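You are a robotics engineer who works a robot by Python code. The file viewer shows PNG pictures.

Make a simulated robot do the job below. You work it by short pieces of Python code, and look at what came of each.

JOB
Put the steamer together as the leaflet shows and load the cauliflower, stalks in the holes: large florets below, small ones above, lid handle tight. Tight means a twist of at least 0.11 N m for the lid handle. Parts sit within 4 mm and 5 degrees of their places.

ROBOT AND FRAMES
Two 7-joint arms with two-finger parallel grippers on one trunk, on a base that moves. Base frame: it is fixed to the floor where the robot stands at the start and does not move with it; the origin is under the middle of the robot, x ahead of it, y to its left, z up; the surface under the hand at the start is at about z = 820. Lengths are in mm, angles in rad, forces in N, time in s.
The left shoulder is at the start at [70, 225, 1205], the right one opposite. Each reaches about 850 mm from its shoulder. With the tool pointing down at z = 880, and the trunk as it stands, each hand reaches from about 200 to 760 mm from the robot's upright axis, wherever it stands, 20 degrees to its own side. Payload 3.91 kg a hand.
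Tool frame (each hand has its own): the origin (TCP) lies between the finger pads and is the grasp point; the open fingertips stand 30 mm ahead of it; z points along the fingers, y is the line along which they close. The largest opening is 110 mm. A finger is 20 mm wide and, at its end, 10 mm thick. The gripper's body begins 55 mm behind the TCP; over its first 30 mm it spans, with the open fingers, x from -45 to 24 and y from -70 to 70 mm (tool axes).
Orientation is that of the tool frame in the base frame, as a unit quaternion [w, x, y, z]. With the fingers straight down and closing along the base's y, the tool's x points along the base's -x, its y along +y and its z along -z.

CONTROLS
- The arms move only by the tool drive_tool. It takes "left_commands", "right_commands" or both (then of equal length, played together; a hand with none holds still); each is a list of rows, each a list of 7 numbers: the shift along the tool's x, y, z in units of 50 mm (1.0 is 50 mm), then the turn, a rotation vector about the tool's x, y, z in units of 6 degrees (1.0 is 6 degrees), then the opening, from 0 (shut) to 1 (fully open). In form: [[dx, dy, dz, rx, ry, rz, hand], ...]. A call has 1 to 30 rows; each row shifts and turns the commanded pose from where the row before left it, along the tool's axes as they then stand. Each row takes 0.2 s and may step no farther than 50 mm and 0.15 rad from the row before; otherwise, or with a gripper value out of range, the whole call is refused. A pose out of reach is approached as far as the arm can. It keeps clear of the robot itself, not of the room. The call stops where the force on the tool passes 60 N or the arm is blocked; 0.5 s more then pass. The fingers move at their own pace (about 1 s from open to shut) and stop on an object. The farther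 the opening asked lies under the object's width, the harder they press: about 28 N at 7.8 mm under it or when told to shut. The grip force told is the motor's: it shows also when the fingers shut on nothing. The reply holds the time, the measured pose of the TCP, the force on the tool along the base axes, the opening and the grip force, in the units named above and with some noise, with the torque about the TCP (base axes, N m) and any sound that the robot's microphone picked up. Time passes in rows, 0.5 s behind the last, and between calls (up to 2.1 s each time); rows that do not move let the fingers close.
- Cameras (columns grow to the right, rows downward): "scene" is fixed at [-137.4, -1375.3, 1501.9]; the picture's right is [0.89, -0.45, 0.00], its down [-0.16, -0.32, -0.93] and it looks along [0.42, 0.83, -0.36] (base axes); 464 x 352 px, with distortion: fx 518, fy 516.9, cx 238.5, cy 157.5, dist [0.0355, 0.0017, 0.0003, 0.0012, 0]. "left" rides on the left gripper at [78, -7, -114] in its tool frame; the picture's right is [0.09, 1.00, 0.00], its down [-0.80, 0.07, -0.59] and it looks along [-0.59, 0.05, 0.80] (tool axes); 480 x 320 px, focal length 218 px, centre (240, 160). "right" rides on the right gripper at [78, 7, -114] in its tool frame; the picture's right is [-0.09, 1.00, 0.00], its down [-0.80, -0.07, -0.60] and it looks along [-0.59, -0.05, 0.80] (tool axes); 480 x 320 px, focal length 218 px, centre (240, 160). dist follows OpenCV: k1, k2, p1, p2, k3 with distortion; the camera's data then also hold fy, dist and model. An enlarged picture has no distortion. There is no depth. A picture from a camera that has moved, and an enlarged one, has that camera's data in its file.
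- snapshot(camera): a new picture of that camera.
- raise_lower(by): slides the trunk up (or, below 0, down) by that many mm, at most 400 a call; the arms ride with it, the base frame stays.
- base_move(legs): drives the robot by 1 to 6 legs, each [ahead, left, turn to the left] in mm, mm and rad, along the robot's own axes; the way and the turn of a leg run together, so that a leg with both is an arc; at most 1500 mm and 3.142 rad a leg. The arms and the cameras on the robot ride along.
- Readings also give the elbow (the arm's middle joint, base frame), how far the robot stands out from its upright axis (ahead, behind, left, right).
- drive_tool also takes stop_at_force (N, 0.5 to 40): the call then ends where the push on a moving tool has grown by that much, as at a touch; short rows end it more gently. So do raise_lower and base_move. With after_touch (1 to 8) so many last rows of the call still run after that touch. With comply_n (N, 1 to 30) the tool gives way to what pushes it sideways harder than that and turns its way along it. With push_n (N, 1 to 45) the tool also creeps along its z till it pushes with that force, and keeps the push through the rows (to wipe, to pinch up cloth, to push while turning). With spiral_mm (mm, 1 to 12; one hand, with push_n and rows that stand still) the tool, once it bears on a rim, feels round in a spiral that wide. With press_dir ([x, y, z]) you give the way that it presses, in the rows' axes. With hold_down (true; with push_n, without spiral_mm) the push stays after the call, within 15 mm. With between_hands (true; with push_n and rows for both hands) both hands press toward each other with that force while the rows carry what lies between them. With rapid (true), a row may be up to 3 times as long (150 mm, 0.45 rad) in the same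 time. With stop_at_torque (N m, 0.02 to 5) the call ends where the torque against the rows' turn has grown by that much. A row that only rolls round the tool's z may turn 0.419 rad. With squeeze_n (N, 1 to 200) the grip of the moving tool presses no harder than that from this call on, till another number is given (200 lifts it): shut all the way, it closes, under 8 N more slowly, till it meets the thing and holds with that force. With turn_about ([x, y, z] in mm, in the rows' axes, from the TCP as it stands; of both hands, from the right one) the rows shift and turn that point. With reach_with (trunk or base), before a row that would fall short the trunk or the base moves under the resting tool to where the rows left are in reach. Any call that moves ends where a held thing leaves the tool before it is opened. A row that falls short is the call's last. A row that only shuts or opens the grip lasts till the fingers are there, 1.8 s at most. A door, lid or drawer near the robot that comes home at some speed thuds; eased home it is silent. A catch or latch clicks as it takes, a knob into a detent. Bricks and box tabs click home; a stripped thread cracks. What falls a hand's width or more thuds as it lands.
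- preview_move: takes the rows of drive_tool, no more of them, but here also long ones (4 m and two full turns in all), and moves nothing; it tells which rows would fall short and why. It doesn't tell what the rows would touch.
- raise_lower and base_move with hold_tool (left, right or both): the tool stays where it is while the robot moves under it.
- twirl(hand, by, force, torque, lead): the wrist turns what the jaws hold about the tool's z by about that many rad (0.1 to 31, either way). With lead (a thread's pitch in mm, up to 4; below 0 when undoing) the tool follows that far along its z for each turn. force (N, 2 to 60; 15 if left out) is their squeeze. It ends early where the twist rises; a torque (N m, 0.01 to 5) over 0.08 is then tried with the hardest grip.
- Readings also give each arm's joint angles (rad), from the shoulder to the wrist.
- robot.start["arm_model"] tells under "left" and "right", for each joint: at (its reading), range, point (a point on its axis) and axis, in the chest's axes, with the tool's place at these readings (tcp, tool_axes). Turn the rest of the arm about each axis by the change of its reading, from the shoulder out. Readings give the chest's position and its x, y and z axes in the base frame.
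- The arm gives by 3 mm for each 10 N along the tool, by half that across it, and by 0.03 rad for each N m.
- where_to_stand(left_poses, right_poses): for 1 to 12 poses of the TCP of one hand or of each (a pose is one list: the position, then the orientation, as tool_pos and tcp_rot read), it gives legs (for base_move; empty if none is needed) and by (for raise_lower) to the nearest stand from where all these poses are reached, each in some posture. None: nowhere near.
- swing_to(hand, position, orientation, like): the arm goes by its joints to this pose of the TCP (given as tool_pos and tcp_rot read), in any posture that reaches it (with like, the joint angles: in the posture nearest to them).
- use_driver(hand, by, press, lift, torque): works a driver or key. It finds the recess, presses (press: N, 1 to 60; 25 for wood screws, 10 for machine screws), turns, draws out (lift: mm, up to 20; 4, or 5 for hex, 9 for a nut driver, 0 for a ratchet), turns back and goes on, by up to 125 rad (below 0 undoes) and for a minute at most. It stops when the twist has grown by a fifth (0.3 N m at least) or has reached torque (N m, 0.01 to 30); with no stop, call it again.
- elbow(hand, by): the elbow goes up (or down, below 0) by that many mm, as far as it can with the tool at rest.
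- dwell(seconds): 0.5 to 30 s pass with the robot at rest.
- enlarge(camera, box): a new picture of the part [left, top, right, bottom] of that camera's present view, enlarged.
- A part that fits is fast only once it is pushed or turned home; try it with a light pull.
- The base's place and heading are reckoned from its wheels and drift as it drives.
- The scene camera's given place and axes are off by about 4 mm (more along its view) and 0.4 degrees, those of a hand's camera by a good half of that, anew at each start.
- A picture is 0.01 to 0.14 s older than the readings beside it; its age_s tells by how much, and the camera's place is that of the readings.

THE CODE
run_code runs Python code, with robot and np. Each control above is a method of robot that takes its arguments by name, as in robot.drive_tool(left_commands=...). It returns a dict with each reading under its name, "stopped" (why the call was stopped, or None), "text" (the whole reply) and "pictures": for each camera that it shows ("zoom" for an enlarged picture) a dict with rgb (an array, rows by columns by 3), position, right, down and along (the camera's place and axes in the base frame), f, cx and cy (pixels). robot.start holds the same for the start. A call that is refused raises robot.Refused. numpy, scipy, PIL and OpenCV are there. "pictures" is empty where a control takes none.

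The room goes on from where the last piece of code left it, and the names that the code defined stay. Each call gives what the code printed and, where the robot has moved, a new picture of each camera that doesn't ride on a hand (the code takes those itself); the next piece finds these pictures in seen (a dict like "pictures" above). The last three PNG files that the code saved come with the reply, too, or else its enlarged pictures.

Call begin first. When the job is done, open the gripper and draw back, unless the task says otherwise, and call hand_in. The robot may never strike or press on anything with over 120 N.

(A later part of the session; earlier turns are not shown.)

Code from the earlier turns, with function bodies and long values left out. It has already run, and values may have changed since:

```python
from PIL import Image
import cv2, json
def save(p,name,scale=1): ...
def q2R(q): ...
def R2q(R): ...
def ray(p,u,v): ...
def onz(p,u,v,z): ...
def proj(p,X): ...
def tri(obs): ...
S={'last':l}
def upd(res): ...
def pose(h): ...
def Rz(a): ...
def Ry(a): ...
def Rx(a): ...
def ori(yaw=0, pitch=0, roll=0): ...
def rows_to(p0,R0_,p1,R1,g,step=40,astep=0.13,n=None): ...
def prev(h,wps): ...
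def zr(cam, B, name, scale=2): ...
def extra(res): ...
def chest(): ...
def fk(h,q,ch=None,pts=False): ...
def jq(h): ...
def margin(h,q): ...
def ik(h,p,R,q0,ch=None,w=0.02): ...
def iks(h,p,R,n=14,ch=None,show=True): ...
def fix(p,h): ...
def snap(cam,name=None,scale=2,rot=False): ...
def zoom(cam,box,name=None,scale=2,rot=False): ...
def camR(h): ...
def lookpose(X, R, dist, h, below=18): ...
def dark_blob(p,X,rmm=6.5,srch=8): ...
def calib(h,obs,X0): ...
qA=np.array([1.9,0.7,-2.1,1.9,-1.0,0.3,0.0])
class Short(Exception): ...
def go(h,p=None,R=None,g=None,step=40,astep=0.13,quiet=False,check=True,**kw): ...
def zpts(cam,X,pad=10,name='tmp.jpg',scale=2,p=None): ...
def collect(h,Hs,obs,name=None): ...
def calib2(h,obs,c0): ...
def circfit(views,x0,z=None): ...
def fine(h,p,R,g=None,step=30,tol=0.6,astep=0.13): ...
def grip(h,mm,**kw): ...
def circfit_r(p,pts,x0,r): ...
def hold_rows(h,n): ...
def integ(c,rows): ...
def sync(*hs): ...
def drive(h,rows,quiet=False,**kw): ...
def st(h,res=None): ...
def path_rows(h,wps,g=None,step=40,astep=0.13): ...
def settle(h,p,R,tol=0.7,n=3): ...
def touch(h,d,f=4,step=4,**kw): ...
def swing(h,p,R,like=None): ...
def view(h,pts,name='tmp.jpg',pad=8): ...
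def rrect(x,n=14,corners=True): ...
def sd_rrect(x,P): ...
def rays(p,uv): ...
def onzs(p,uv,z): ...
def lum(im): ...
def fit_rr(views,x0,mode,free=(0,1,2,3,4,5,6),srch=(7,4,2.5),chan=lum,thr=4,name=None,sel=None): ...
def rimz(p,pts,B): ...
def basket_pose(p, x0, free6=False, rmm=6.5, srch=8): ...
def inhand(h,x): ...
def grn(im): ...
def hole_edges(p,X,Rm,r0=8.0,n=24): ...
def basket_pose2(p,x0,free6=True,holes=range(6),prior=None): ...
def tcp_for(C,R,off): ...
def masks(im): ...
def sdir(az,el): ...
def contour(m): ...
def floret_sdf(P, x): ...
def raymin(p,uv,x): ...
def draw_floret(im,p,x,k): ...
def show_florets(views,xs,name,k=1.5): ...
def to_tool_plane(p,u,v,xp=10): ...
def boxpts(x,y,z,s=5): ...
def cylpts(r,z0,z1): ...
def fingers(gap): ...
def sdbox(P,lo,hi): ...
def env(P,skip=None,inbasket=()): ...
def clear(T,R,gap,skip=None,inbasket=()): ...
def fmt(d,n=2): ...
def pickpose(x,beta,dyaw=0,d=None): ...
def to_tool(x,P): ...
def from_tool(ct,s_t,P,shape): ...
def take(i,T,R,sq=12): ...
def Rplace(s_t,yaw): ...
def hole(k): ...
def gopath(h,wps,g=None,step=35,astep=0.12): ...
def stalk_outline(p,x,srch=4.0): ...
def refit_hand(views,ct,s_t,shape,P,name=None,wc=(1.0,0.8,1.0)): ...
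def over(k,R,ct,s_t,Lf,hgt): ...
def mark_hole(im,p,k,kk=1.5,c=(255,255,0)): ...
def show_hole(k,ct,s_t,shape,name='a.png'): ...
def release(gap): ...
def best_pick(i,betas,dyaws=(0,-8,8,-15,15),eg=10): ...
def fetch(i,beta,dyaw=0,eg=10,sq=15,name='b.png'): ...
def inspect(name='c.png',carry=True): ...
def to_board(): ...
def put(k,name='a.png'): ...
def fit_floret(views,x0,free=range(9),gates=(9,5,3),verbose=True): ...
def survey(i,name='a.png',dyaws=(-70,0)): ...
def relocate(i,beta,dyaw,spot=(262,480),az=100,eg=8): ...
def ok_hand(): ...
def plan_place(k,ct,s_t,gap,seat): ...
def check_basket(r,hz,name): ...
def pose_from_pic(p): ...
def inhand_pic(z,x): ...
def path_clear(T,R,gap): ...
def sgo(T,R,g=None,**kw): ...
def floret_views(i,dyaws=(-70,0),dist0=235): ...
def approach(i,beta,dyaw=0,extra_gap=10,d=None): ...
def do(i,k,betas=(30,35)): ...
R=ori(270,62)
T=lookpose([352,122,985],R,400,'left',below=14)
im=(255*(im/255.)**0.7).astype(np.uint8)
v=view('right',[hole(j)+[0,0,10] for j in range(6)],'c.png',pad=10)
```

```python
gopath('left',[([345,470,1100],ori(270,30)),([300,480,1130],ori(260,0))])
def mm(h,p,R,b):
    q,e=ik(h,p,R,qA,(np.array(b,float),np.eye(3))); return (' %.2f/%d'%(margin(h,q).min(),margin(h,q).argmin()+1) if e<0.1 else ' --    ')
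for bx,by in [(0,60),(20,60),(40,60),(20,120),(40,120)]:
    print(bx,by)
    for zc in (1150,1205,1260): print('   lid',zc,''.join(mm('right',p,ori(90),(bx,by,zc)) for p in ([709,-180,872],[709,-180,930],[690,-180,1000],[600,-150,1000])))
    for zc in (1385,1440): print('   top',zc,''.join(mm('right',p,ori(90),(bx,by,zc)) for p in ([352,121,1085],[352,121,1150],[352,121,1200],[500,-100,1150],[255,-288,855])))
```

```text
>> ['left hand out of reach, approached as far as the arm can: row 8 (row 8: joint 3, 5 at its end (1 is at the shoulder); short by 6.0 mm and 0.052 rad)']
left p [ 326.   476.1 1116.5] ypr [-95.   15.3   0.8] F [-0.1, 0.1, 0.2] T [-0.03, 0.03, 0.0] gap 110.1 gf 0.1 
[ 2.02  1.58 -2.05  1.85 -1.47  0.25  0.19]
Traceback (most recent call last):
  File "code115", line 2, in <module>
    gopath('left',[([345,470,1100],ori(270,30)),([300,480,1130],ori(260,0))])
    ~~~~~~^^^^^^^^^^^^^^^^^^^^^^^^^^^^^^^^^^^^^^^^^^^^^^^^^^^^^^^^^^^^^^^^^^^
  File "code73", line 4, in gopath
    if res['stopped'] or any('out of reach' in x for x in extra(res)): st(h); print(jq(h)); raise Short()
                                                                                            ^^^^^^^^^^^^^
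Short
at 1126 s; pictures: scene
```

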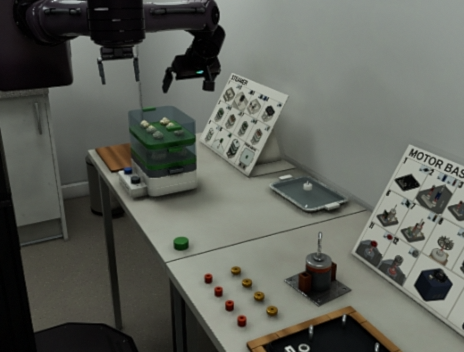

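```python
def mm(h,p,R,b):
    q,e=ik(h,p,R,qA,(np.array(b,float),np.eye(3))); return (' %.2f/%d'%(margin(h,q).min(),margin(h,q).argmin()+1) if e<0.1 else ' --    ')
for bx,by in [(20,60),(50,60),(80,60),(50,120)]:
    print(bx,by)
    for zc in (1150,1205,1260): print('   lid',zc,''.join(mm('right',p,ori(90),(bx,by,zc)) for p in ([709,-180,872],[709,-180,930],[690,-180,1000],[600,-150,1000])))
    for zc in (1385,1440): print('   top',zc,''.join(mm('right',p,ori(90),(bx,by,zc)) for p in ([352,121,1085],[352,121,1150],[352,121,1200],[500,-100,1150],[255,-288,855])))
```

```text
20 60
   lid 1150  --     --     --     0.22/5
   lid 1205  --     --     0.00/3 0.26/5
   lid 1260  --     --     0.08/3 0.30/5
   top 1385  0.35/2 0.37/2 0.41/2 0.33/5 0.56/4
   top 1440  0.33/2 0.35/2 0.37/2 0.35/5 0.75/4
50 60
   lid 1150  0.23/3 0.15/3 0.12/3 0.24/5
   lid 1205  0.24/3 0.22/3 0.20/5 0.27/5
   lid 1260  0.10/3 0.24/3 0.25/5 0.31/5
   top 1385  0.33/2 0.37/2 0.41/2 0.34/5 0.51/4
   top 1440  0.32/2 0.33/2 0.36/2 0.35/5 0.70/4
80 60
   lid 1150  0.27/5 0.23/5 0.18/5 0.24/5
   lid 1205  0.31/5 0.27/5 0.23/5 0.28/5
   lid 1260  0.35/5 0.31/5 0.27/5 0.31/5
   top 1385  0.31/2 0.35/2 0.40/2 0.33/5 0.46/4
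   top 1440  0.29/2 0.31/2 0.35/2 0.35/5 0.66/4
50 120
   lid 1150  0.19/3 0.10/3 0.08/3 0.19/5
   lid 1205  0.18/3 0.19/3 0.17/5 0.23/5
   lid 1260  0.04/3 0.18/3 0.22/5 0.27/5
   top 1385  0.39/4 0.33/4 0.32/4 0.27/5 0.59/4
   top 1440  0.44/5 0.37/4 0.33/4 0.31/5 0.78/4
at 1126 s; pictures: none, as the robot has not moved
```

```python
print(S['last']['chest position'],S['last']['robot x, y, heading'],S['last']['stands out'])
zs=zoom('scene',[0,0,200,152],None)
im=(255*(zs['rgb']/255.)**0.5).astype(np.uint8); im=cv2.resize(im,None,fx=2,fy=2,interpolation=cv2.INTER_CUBIC)
c=np.array(S['last']['chest position'])
for dx in (0,50,100,150,200):
    for dy,col in ((-100,(255,0,0)),(-150,(0,255,0))):
        for dz in (-150,-200,-250,-300):
            u,v=proj(zs,c+[dx,dy,dz])*2; cv2.circle(im,(int(u),int(v)),3,col,-1)
Image.fromarray(im).save('a.png')
```

```text
[-47.4, 61.6, 1385.9] [-50.5, 59.2, -0.001] [479.0, 265.0, 585.0, 586.0]
at 1126 s; pictures: a.png
```

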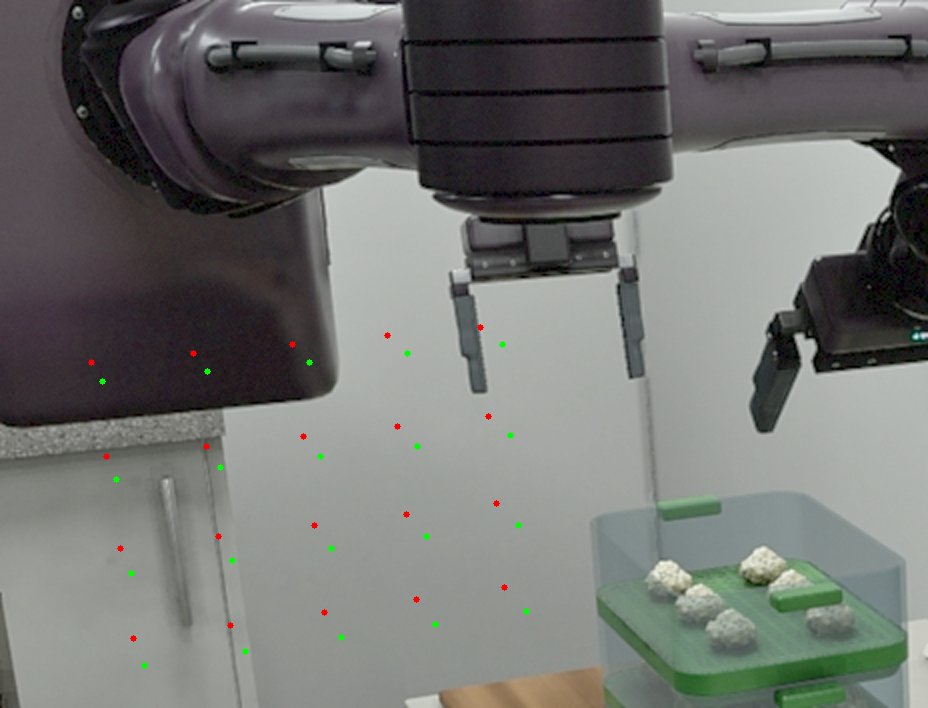

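```python
go('right',[400,-200,1200],ori(90),quiet=True)
upd(robot.base_move(legs=[[105,0,0]])); print(extra(S['last'])); upd(robot.raise_lower(by=-150)); upd(robot.dwell(seconds=0.5)); sync()
print(S['last']['robot x, y, heading'],S['last']['chest position']); st('left'); st('right')
TL=[[625,-310,835],[625,-50,835],[790,-310,835],[790,-50,835]]
go('right',[660,-165,1030],ori(90,-5,0),quiet=True)
l1=view('right',TL,'a.png'); l1c=zpts('right',[[707,-179,855]],8,'b.png')
```

```text
[]
[53.6, 60.2, -0.007] [56.1, 62.5, 1236.9]
left p [429. 475. 964.] ypr [-95.1  15.4   0.7] F [-0.07, -0.44, -0.03] T [0.03, 0.03, -0.01] gap 110.1 gf 0.0 
right p [ 501.5 -198.3 1050.6] ypr [90.1 -0.1 -0.1] F [0.02, -0.12, -0.26] T [0.0, 0.01, 0.01] gap 109.8 gf 0.3
at 1135 s; pictures: scene, a.png, b.png
```

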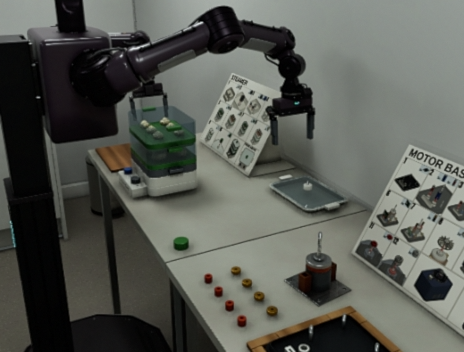

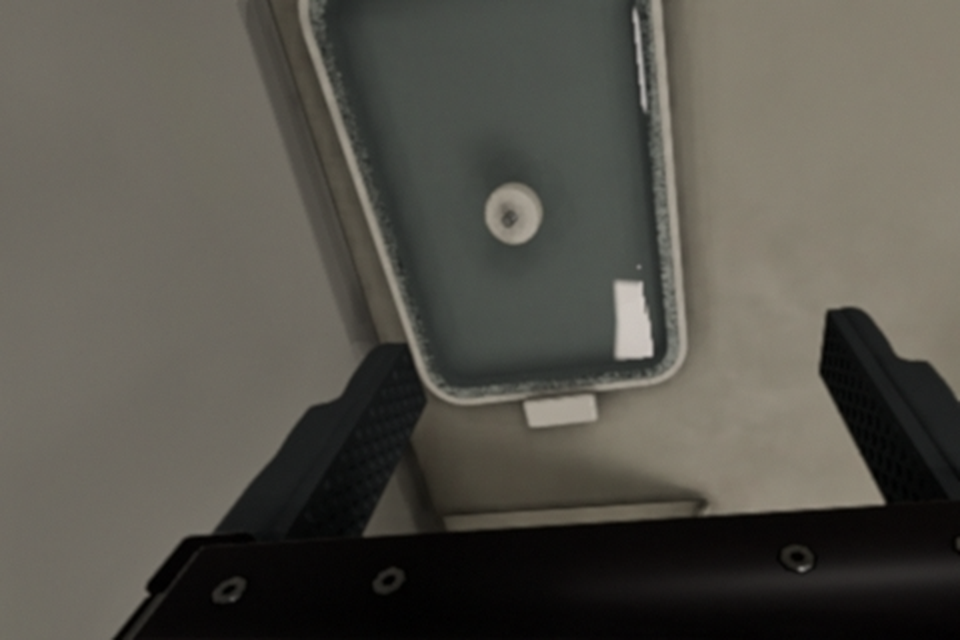

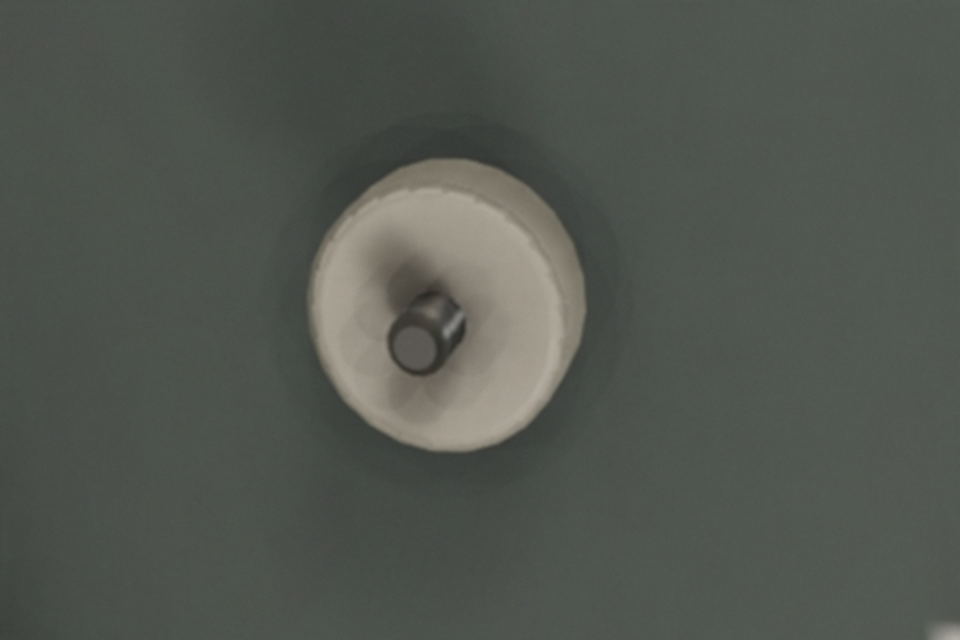

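```python
prev('right',[([660,-179,985],ori(20,0))])
go('right',[660,-179,985],ori(20,0),quiet=True)
l2=view('right',TL,'tmp.jpg'); l2c=zpts('right',[[707,-179,855]],8,'b.png')
XLd=fit_rr([l1,l2],[708,-179,836,0,79,109,23],'ridge',name='a.png')
zs=zpts('scene',[[707,-179,850]],6,'c.png')
```

```text
every row is in reach
rr [ 709.83 -179.44  838.1     2.17   76.69  105.43   22.3 ] n [48, 54] med 0.12
at 1138 s; pictures: scene, b.png, a.png, c.png
```

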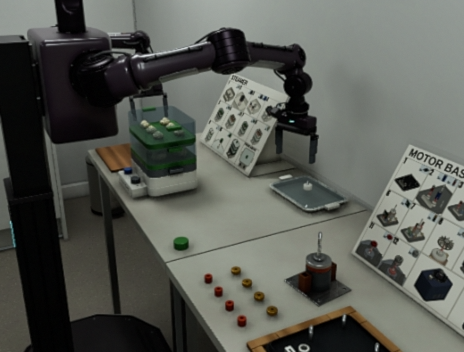

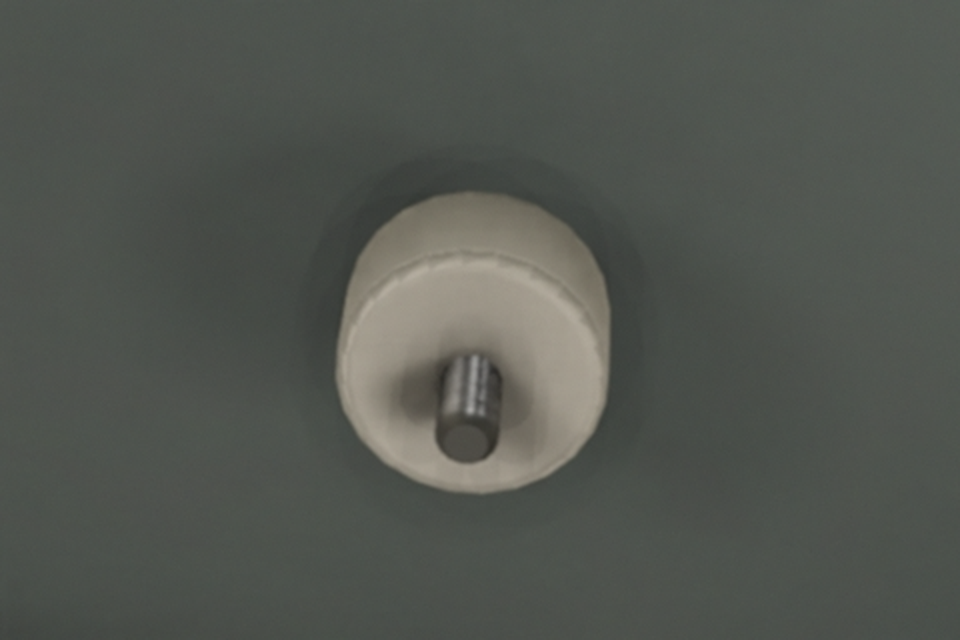

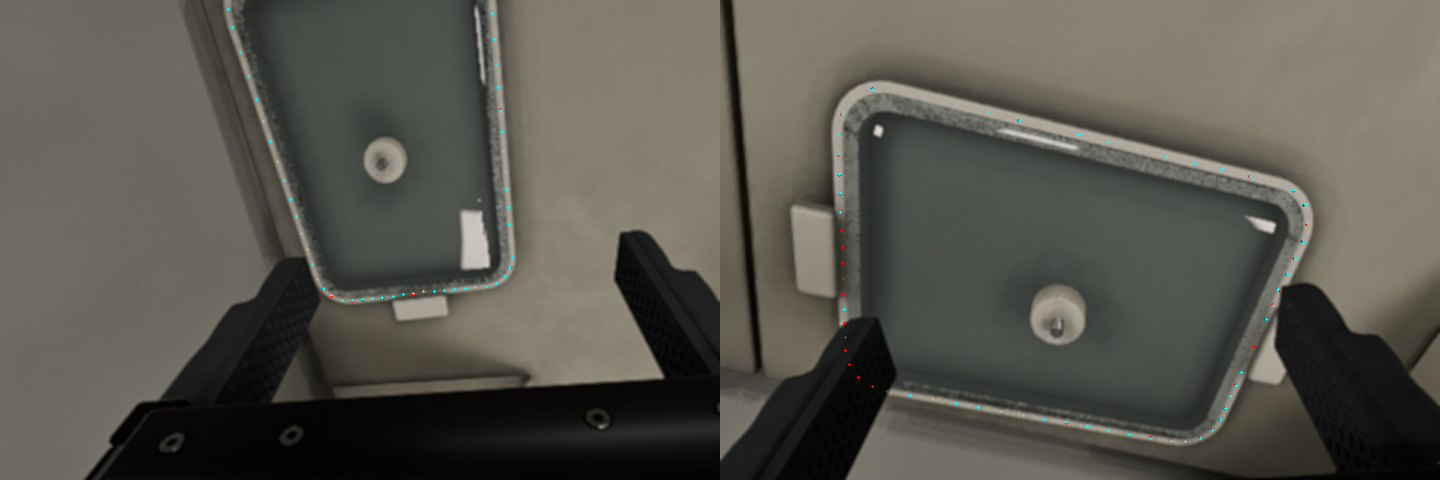

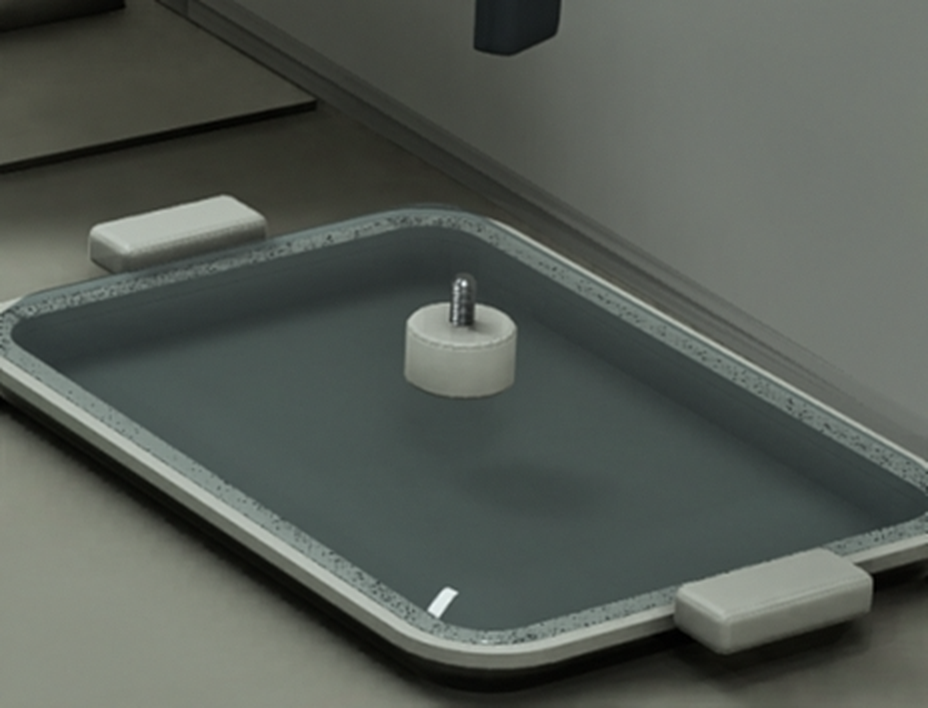

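```python
print('stud',tri([(l1c,415/2,348/2),(l2c,466/2,441/2)]))
bo=circfit([(l1c,[(314,300),(430,189),(563,330),(455,450),(345,385),(530,238)]),(l2c,[(343,370),(470,254),(602,380),(475,491),(380,458),(570,455)])],[709,-179,855,12.5]); print(bo)
print('boss bottom',circfit_r(l2c,[(470,191),(385,222),(560,222),(352,275),(600,277)],[709,-179,843],13))
go('right',[520,-200,1060],ori(90),quiet=True)
upd(robot.raise_lower(by=170)); upd(robot.dwell(seconds=0.5)); sync()
TB2=[[270,10,996],[270,235,996],[435,10,996],[435,235,996]]
go('right',[352,95,1195],ori(90,-8),quiet=True); w1=view('right',TB2)
go('right',[335,121,1180],ori(180,-8),quiet=True); w2=view('right',TB2)
go('right',[352,100,1190],ori(100,-8),quiet=True); w3=view('right',TB2)
for w in (w1,w2,w3): fit_rr([w],[351,121,996,0,76.3,106.2,21],'down',free=(0,1,3),chan=grn,thr=8)
XU=fit_rr([w1,w2,w3],[351,121,996,0,76.3,106.2,21],'down',free=(0,1,3,4,5),chan=grn,thr=8,name='a.png')
```

```text
stud (array([ 710.82, -179.51,  870.48]), [0.46, 0.46])
(array([ 709.96, -179.65,  859.98,   12.33]), 0.39)
boss bottom (array([ 714.27, -178.75,  838.26]), 0.05)
rr [352.49 121.45 996.    -0.1   76.3  106.2   21.  ] n [63] med 0.26
rr [351.59 118.33 996.    -0.25  76.3  106.2   21.  ] n [64] med 0.23
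rr [352.16 121.22 996.    -0.07  76.3  106.2   21.  ] n [66] med 0.27
rr [352.09 121.91 996.    -0.02  76.21 106.99  21.  ] n [62, 59, 66] med 0.45
at 1153 s; pictures: scene
```

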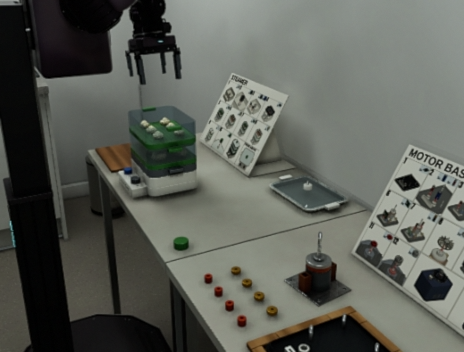

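```python
go('right',[500,-190,1200],ori(92.2),g=50/110,quiet=True)
upd(robot.raise_lower(by=-170)); upd(robot.dwell(seconds=0.5)); sync()
R=ori(92.2)
go('right',[700,-179.5,950],R,quiet=True)
fine('right',[710,-179.5,915],R,step=15,tol=1.0)
zz=zpts('right',[[710,-179.5,860]],30,'a.png'); print(proj(zz,[710,-179.5,870])*2)
```

```text
right p [ 709.9 -180.3  915. ] ypr [91.9 -0.2  0.2] F [0.04, 0.17, -0.39] T [0.02, 0.0, 0.0] gap 50.1 gf 0.0 
[476.02 382.18]
at 1165 s; pictures: scene, a.png
```

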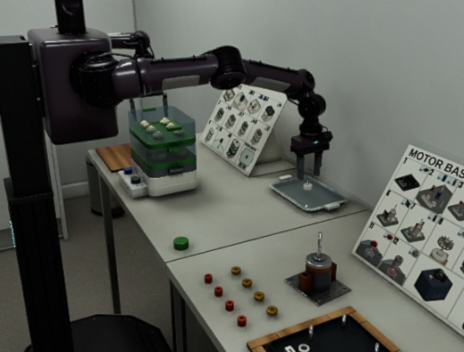

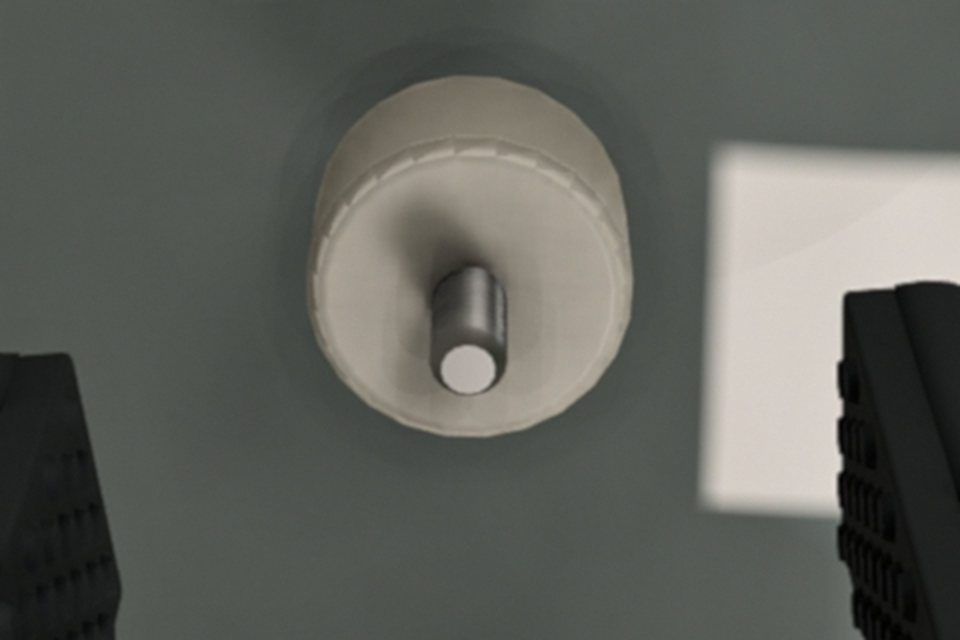

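```python
X,e=tri([(l1c,415/2,348/2),(l2c,466/2,441/2),(zz,468/2,369/2)]); print(X,e)
go('right',[X[0]-0.4,X[1],884],R,step=10,quiet=True)
touch('right',[0,0,-18],3,1.5)
p,_=pose('right'); zt=p[2]
go('right',[X[0]-0.4,X[1],zt+1.2],R,quiet=True)
grip('right',0); pg=pose('right')
va=snap('right')
go('right',[X[0]-1.5,X[1],zt+18],R,step=4)
upd(robot.dwell(seconds=0.7)); st('right')
vb=snap('right','a.png'); zz=zpts('right',[pose('right')[0]+[0,0,-12]],26,'b.png')
zs=zpts('scene',[[707,-179,860]],45,'c.png')
```

```text
[ 710.97 -179.64  869.39] [0.12, 0.85, 0.72]
  >> ["stopped in row 9 (right hand): the force on the tool changed by as much as was asked; the commanded pose now lies on the row's line, as far along as the tool got"]
right p [ 711.2 -179.9  875.1] ypr [91.9 -0.2  0.2] F [-0.3, 0.3, -0.1] T [0.01, -0.01, 0.01] gap 50.1 gf 0.1 STOP
right p [ 709.4 -180.1  876.9] ypr [92.6  0.2 -0. ] F [0.35, -0.14, 0.93] T [0.12, 0.3, -0.01] gap 25.1 gf 28.3 
right p [ 709.5 -180.2  891.6] ypr [92.5 -0.1 -0.4] F [-0.8, -0.9, -2.4] T [-0.01, 0.03, 0.0] gap 25.1 gf 27.8 
right p [ 709.5 -180.4  891.3] ypr [92.5 -0.1 -0.4] F [-0.09, 0.09, -1.56] T [0.02, -0.01, 0.0] gap 25.1 gf 28.0
at 1172 s; pictures: scene, a.png, b.png, c.png
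```

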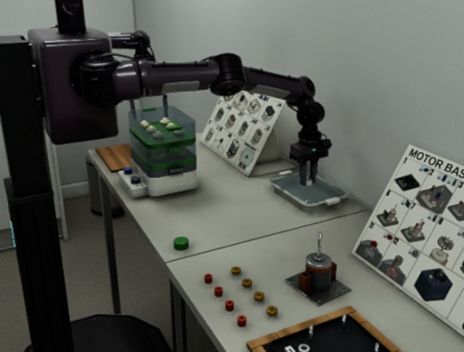

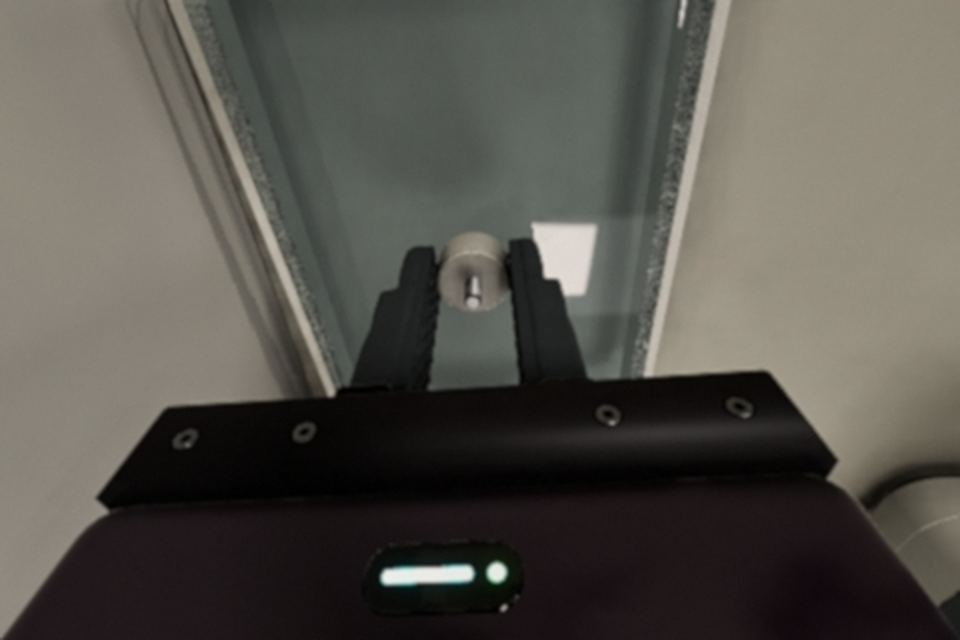

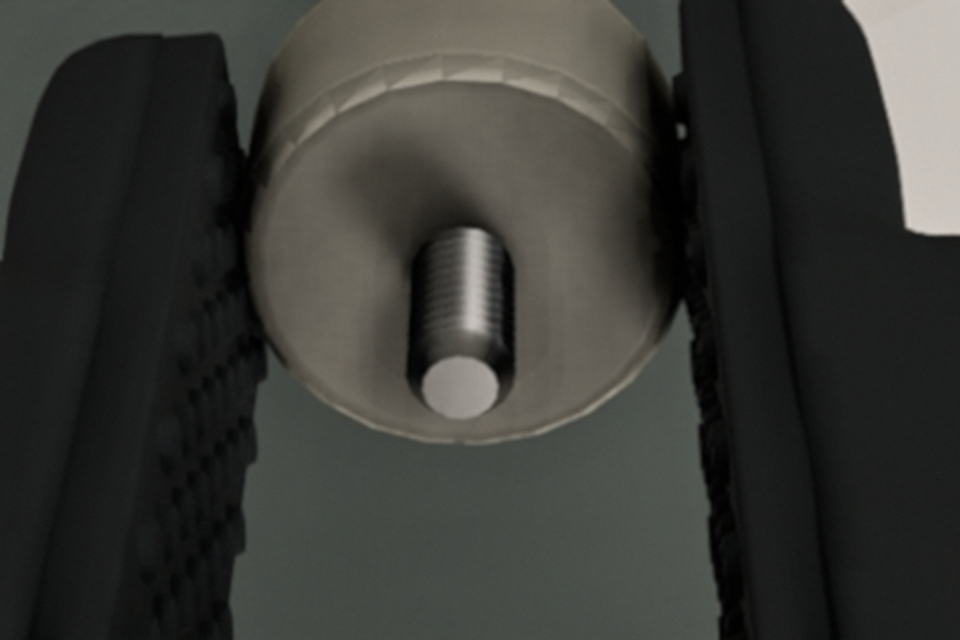

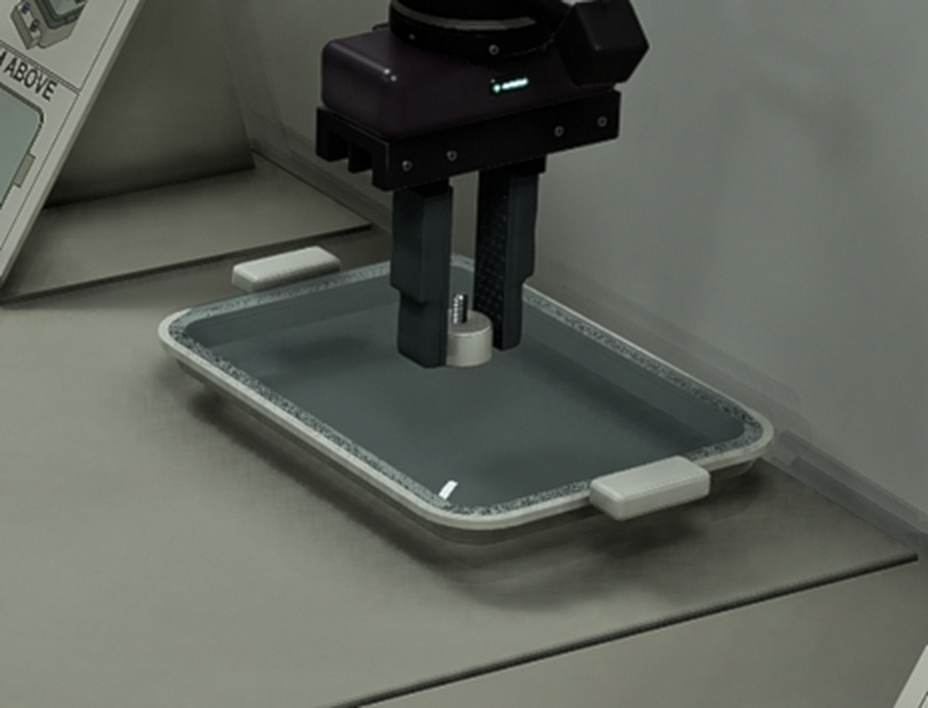

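```python
def lid_inhand():
    upd(robot.dwell(seconds=0.5)); v=snap('right'); P=pose_from_pic(v)
    x=fit_rr([v],[P[0][0],P[0][1],P[0][2]-(876.9-838.1),np.degrees(np.arctan2(P[1][1,1],P[1][0,1]))%360-180,76.7,105.4,22],'ridge',free=(0,3),srch=(4,2.5))
    return x,P
Pz=pose_from_pic(zz); st_=onz(zz,461/2,387/2,Pz[0][2]-7.5); offL=Pz[1].T@(st_-Pz[0]); print('stud in tool',offL)
x,P=lid_inhand(); print(x[:3]-P[0], 'tool yaw',np.degrees(np.arctan2(P[1][1,1],P[1][0,1]))%360-90)
gopath('right',[([700,-180,960],None),([540,-180,1040],None)],step=20)
upd(robot.raise_lower(by=170)); upd(robot.dwell(seconds=0.5)); sync()
R=ori(90.0)
gopath('right',[([470,-60,1170],R),([352,120,1150],R)],step=22)
x,P=lid_inhand(); print(x[:3]-P[0], 'tool yaw',np.degrees(np.arctan2(P[1][1,1],P[1][0,1]))%360-90)
snap('right','a.png'); st('right')
```

```text
stud in tool [-1.26 -0.31  7.5 ]
rr [ 710.07 -179.41  851.91    2.12   76.7   105.4    22.  ] n [26] med 0.13
[  0.05   0.   -38.8 ] tool yaw 92.65274063070285
rr [ 354.03  121.31 1111.65   -0.19   76.7   105.4    22.  ] n [26] med 0.3
[  0.33   0.   -38.8 ] tool yaw 90.32807477056409
right p [ 353.2  121.5 1151.2] ypr [90.3  0.1 -0.1] F [0.08, -0.11, -1.65] T [-0.01, -0.03, 0.01] gap 25.1 gf 28.4
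at 1184 s; pictures: scene, a.png
```

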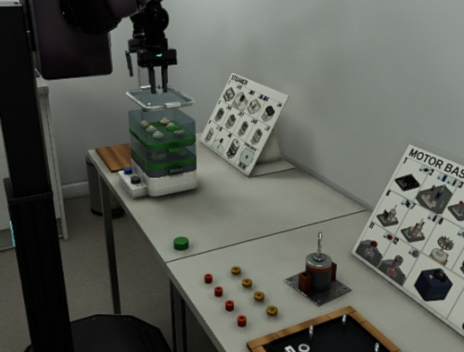

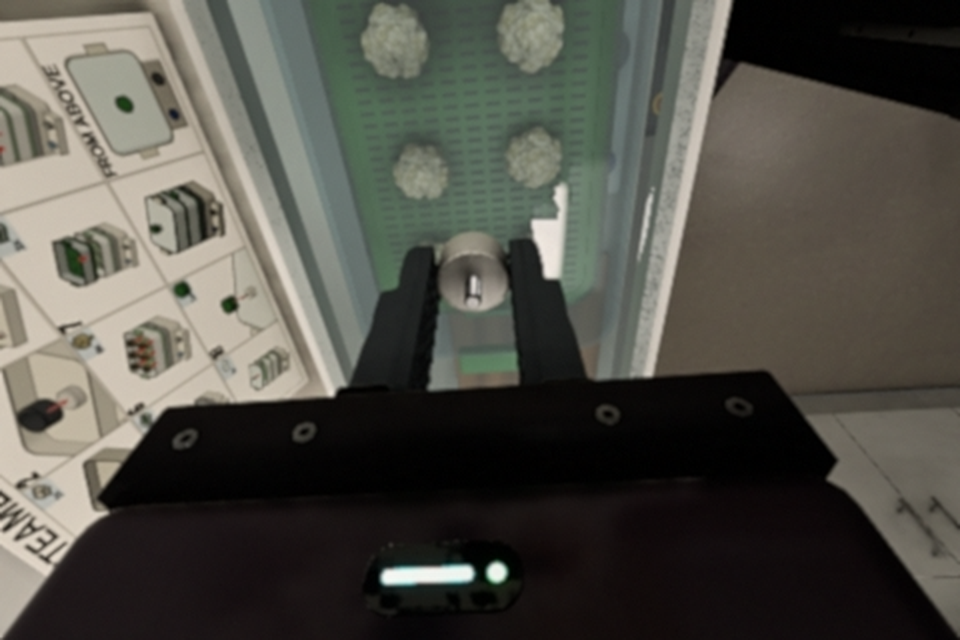

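```python
R=ori(90.4)
go('right',[351.7,119.2,1120],R,step=10,quiet=True)
fine('right',[351.7,119.2,1108],R,step=6,tol=0.9)
zs=zpts('scene',[[270,12,1010],[432,12,1010],[270,232,1080]],6,'a.png')
touch('right',[0,0,-24],5,1.5)
zs=zpts('scene',[[270,12,1010],[432,12,1010],[270,232,1080]],6,'b.png')
```

```text
right p [ 351.7  119.4 1108.6] ypr [90.3  0.1 -0.1] F [0.03, 0.04, -1.92] T [0.06, 0.0, 0.0] gap 25.1 gf 28.3 
  >> ["stopped in row 13 (right hand): the force on the tool changed by as much as was asked; the commanded pose now lies on the row's line, as far along as the tool got"]
right p [ 350.9  120.2 1094.3] ypr [90.3 -0.  -0.2] F [1.7, 1.2, -1.7] T [0.02, -0.01, 0.02] gap 25.1 gf 28.0 STOP
at 1191 s; pictures: scene, a.png, b.png
```

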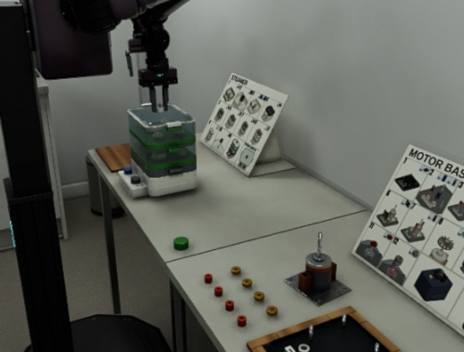

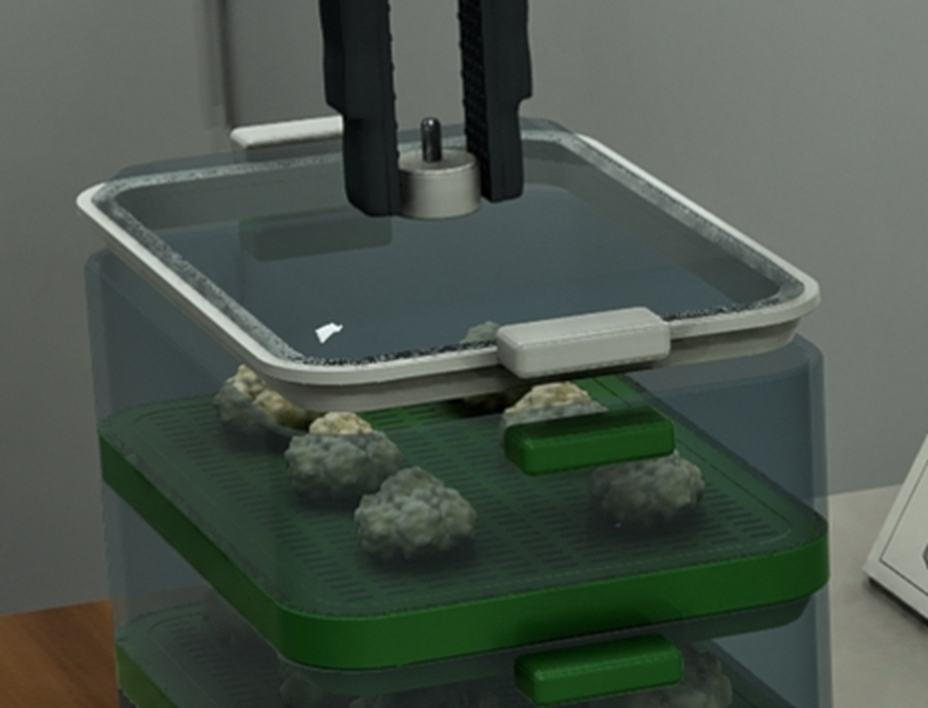

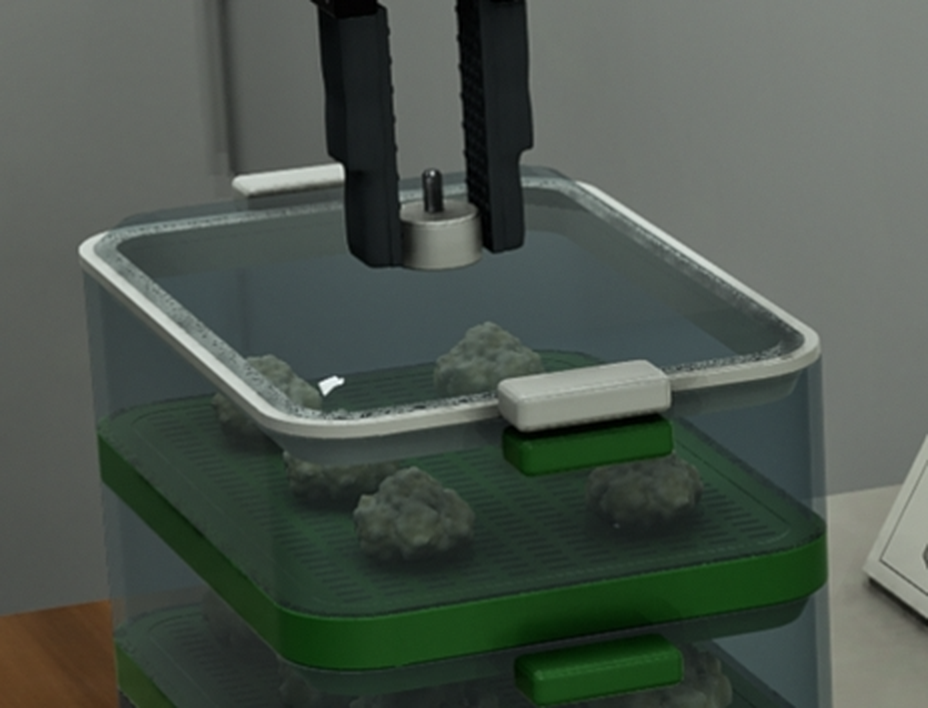

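```python
drive('right',hold_rows('right',7),push_n=10)
zl_=pose('right')[0][2]
grip('right',50); sync('right')
p,R=pose('right'); go('right',[p[0],p[1],1140],R,step=15,quiet=True)
s1=view('right',[[351.5,120.5,1080]],'a.png',pad=25)
go('right',[350,121,1140],ori(175),quiet=True)
s2=view('right',[[351.5,120.5,1080]],'b.png',pad=25)
zs=zpts('scene',[[270,12,850],[432,12,850],[270,232,1090]],6,'c.png')
```

```text
right p [ 351.   120.1 1094.2] ypr [90.3 -0.   0. ] F [1.53, 0.26, 7.98] T [-0.07, 0.06, 0.01] gap 25.1 gf 27.6 
right p [ 351.   120.3 1094.8] ypr [90.3 -0.1 -0.1] F [0.15, 0.14, -0.72] T [0.03, -0.01, 0.02] gap 49.8 gf 0.1
at 1199 s; pictures: scene, a.png, b.png, c.png
```

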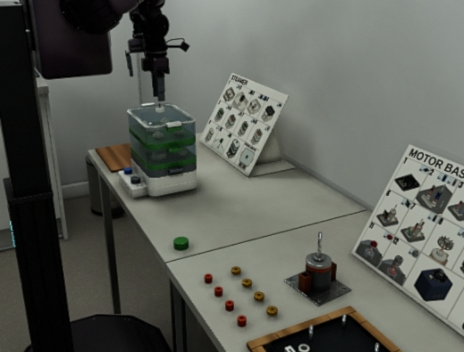

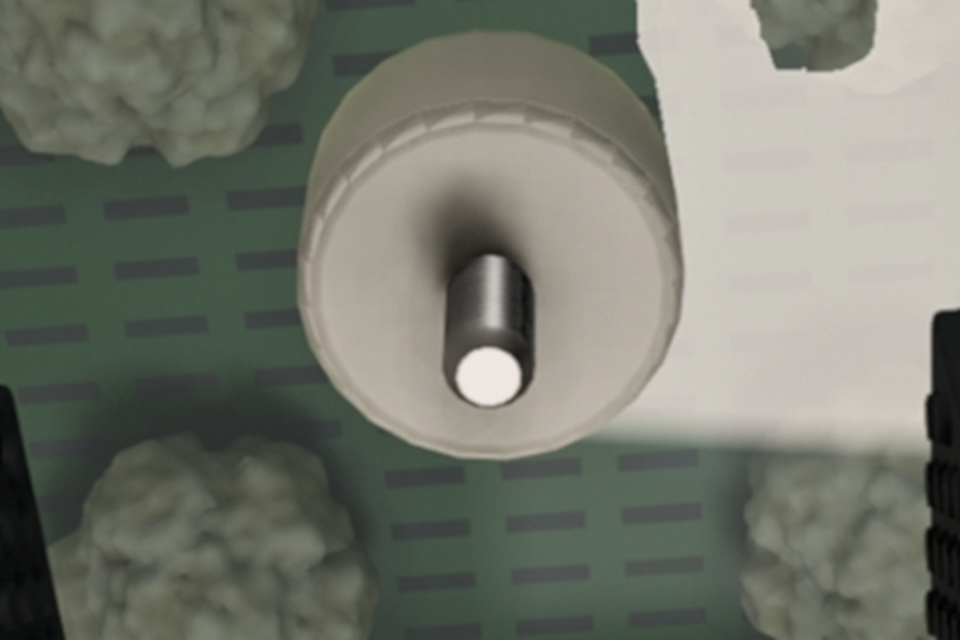

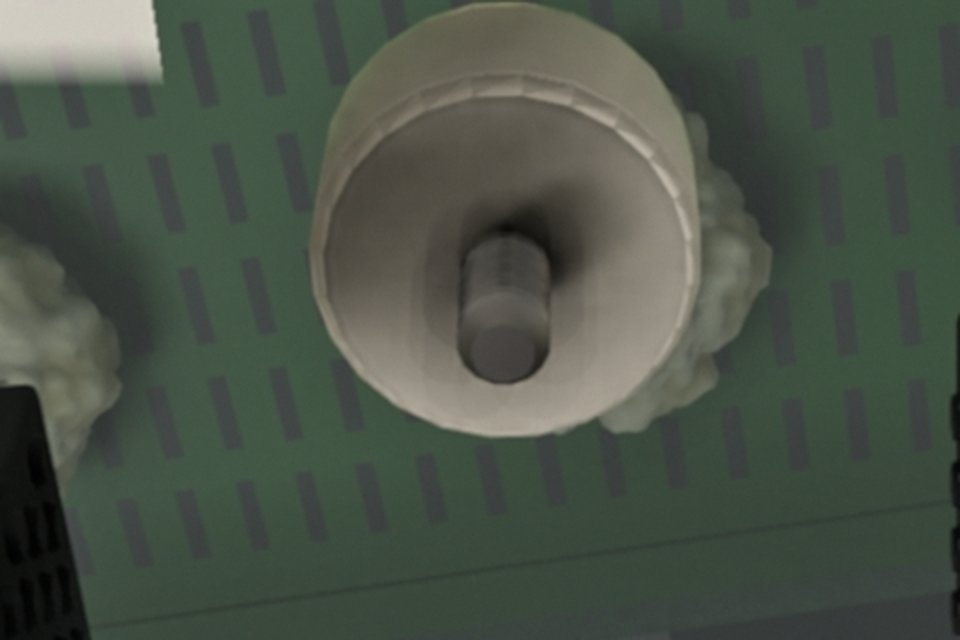

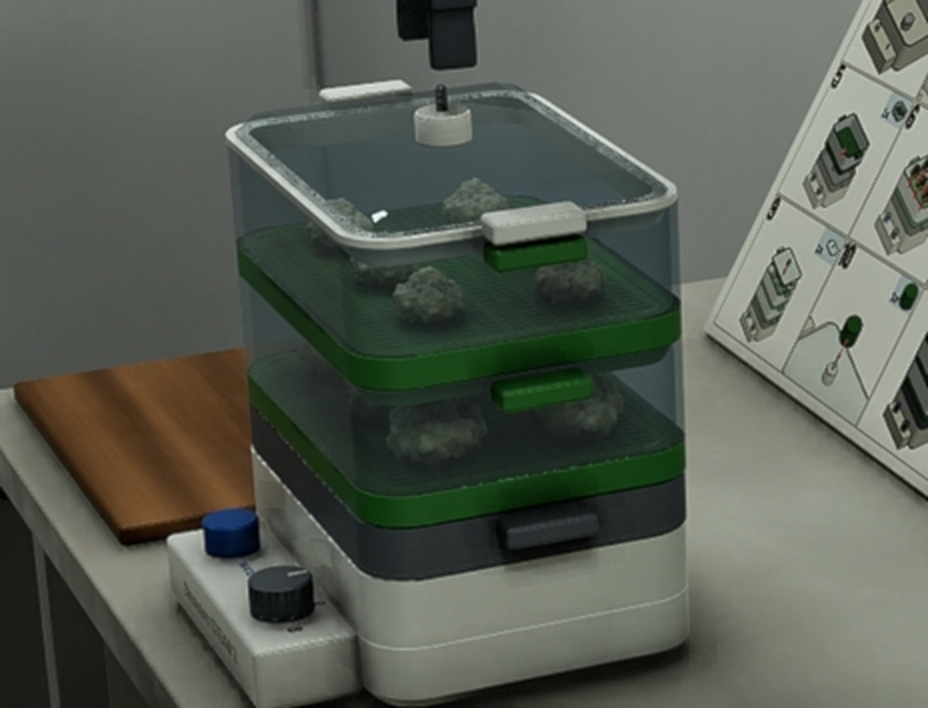

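```python
STUD,e=tri([(s1,489/2,376/2),(s2,503/2,353/2)]); print(STUD,e, onz(s1,489/2,376/2,1087),onz(s2,503/2,353/2,1087))
gopath('right',[([340,60,1160],ori(170)),([300,-200,1130],ori(150)),([265,-280,960],ori(110))],g=65/110)
go('right',[253,-288,905],ori(100),quiet=True)
h1=view('right',[[253,-288,835]],'a.png',pad=32)
go('right',[253,-288,905],ori(200),quiet=True)
h2=view('right',[[253,-288,835]],'b.png',pad=32)
```

```text
[ 351.78  119.75 1087.3 ] [1.23, 1.23] [ 351.13  121.05 1087.  ] [ 352.54  118.81 1087.  ]
  >> ['right hand out of reach, approached as far as the arm can: row 6 (row 6: joint 4, 5 at its end (1 is at the shoulder); short by 7.0 mm and 0.0 rad)']
right p [ 322.5  -66.2 1140.1] ypr [160.7   0.   -0.1] F [0.1, 0.6, 0.9] T [0.01, 0.01, -0.02] gap 65.0 gf 0.0 
[ 1.72  0.73 -1.69  2.52 -1.47  0.04  0.55]
Traceback (most recent call last):
  File "code126", line 3, in <module>
    gopath('right',[([340,60,1160],ori(170)),([300,-200,1130],ori(150)),([265,-280,960],ori(110))],g=65/110)
    ~~~~~~^^^^^^^^^^^^^^^^^^^^^^^^^^^^^^^^^^^^^^^^^^^^^^^^^^^^^^^^^^^^^^^^^^^^^^^^^^^^^^^^^^^^^^^^^^^^^^^^^^
  File "code73", line 4, in gopath
    if res['stopped'] or any('out of reach' in x for x in extra(res)): st(h); print(jq(h)); raise Short()
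                                                                                            ^^^^^^^^^^^^^
Short
at 1202 s; pictures: scene
```

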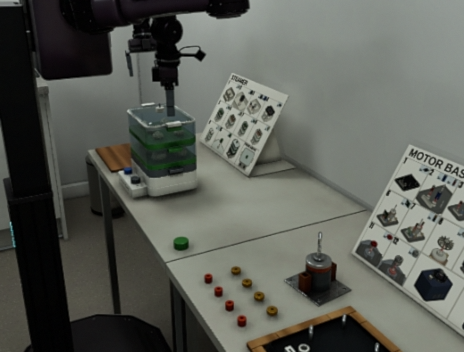

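```python
wps=[([420,-120,1120],ori(150)),([400,-250,980],ori(130)),([253,-288,905],ori(100))]
prev('right',wps); gopath('right',wps,g=65/110)
h1=view('right',[[253,-288,835]],'a.png',pad=32)
go('right',[253,-288,905],ori(200),quiet=True)
h2=view('right',[[253,-288,835]],'b.png',pad=32)
```

```text
every row is in reach
at 1210 s; pictures: scene, a.png, b.png
```

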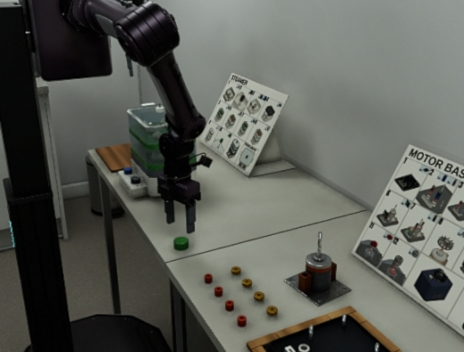

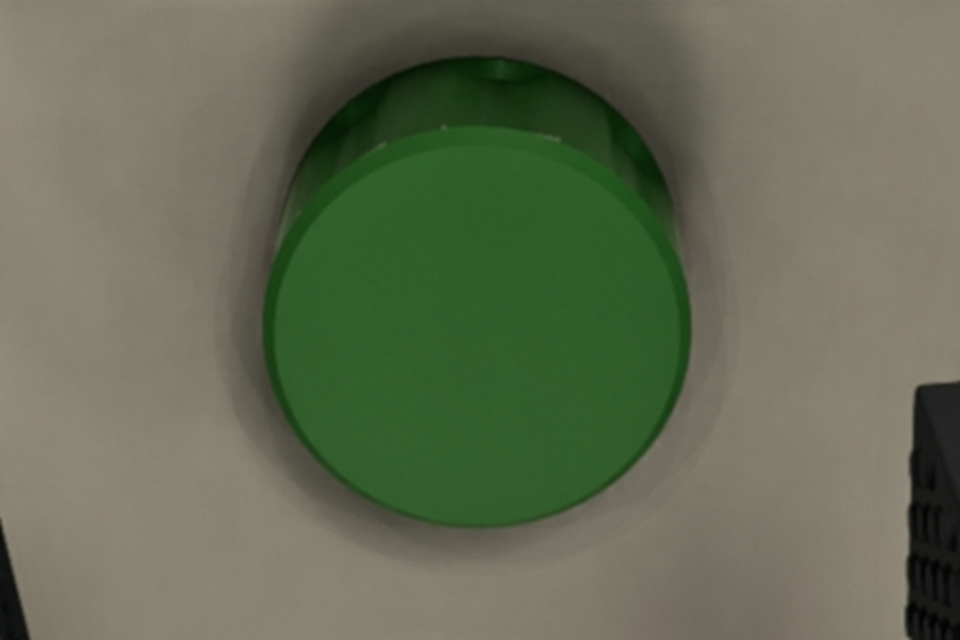

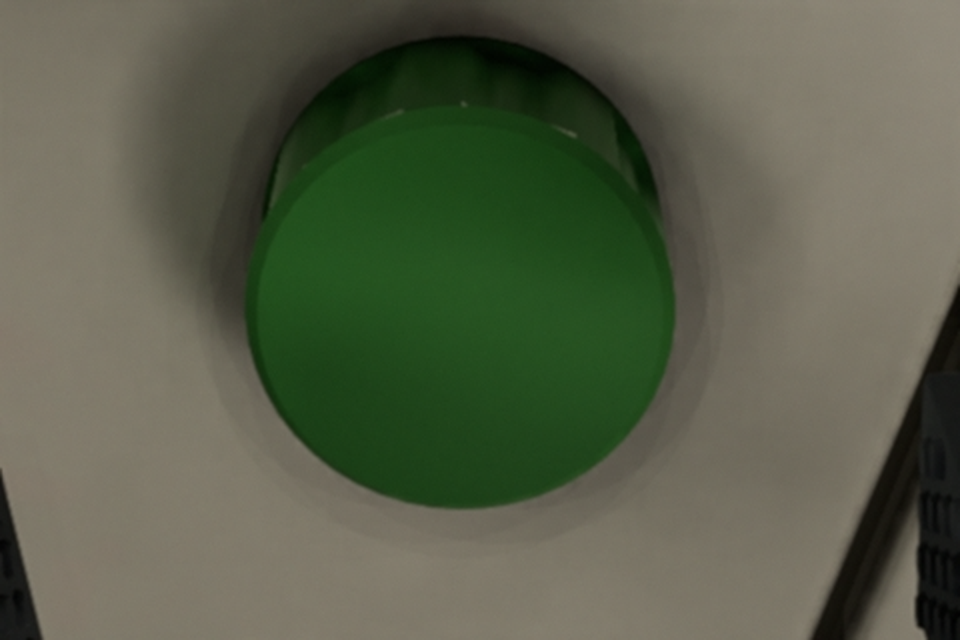

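```python
pa_=[(275,325),(330,205),(478,145),(625,205),(680,330),(625,465),(478,525),(335,468)]; pb_=[(259,310),(315,185),(462,125),(605,185),(664,310),(608,447),(462,505),(318,450)]
hd=circfit([(h1,pa_),(h2,pb_)],[253,-288,840,17]); print(hd)
print(circfit([(h1,pa_)],[253,-288,840,17],840.5),circfit([(h2,pb_)],[253,-288,840,17],840.5))
R=ori(200)
go('right',[hd[0][0],hd[0][1],870],R,step=10,quiet=True)
fine('right',[hd[0][0],hd[0][1],853],R,step=6,tol=0.8)
grip('right',0); pg=pose('right')
go('right',[255,-288,900],R,step=12)
hh=view('right',[pose('right')[0]+[0,0,-14]],'a.png',pad=38)
```

```text
(array([ 253.32, -286.78,  837.84,   17.92]), 0.12)
(array([ 253.52, -288.06,  840.5 ,   17.68]), 0.05) (array([ 254.38, -286.42,  840.5 ,   17.62]), 0.07)
right p [ 253.  -287.   853.2] ypr [-160.2    0.2   -0.3] F [-0.07, 0.47, 0.05] T [0.0, 0.01, 0.0] gap 65.0 gf 0.1 
right p [ 252.8 -287.   853.3] ypr [-160.     0.1    0.1] F [0.04, 0.13, 0.69] T [-0.02, -0.02, 0.03] gap 36.2 gf 28.4 
right p [ 255.9 -287.4  900.5] ypr [-160.     0.1    0.1] F [0.4, -0.5, -1.1] T [-0.01, 0.0, -0.01] gap 36.2 gf 28.4
at 1218 s; pictures: scene, a.png
```

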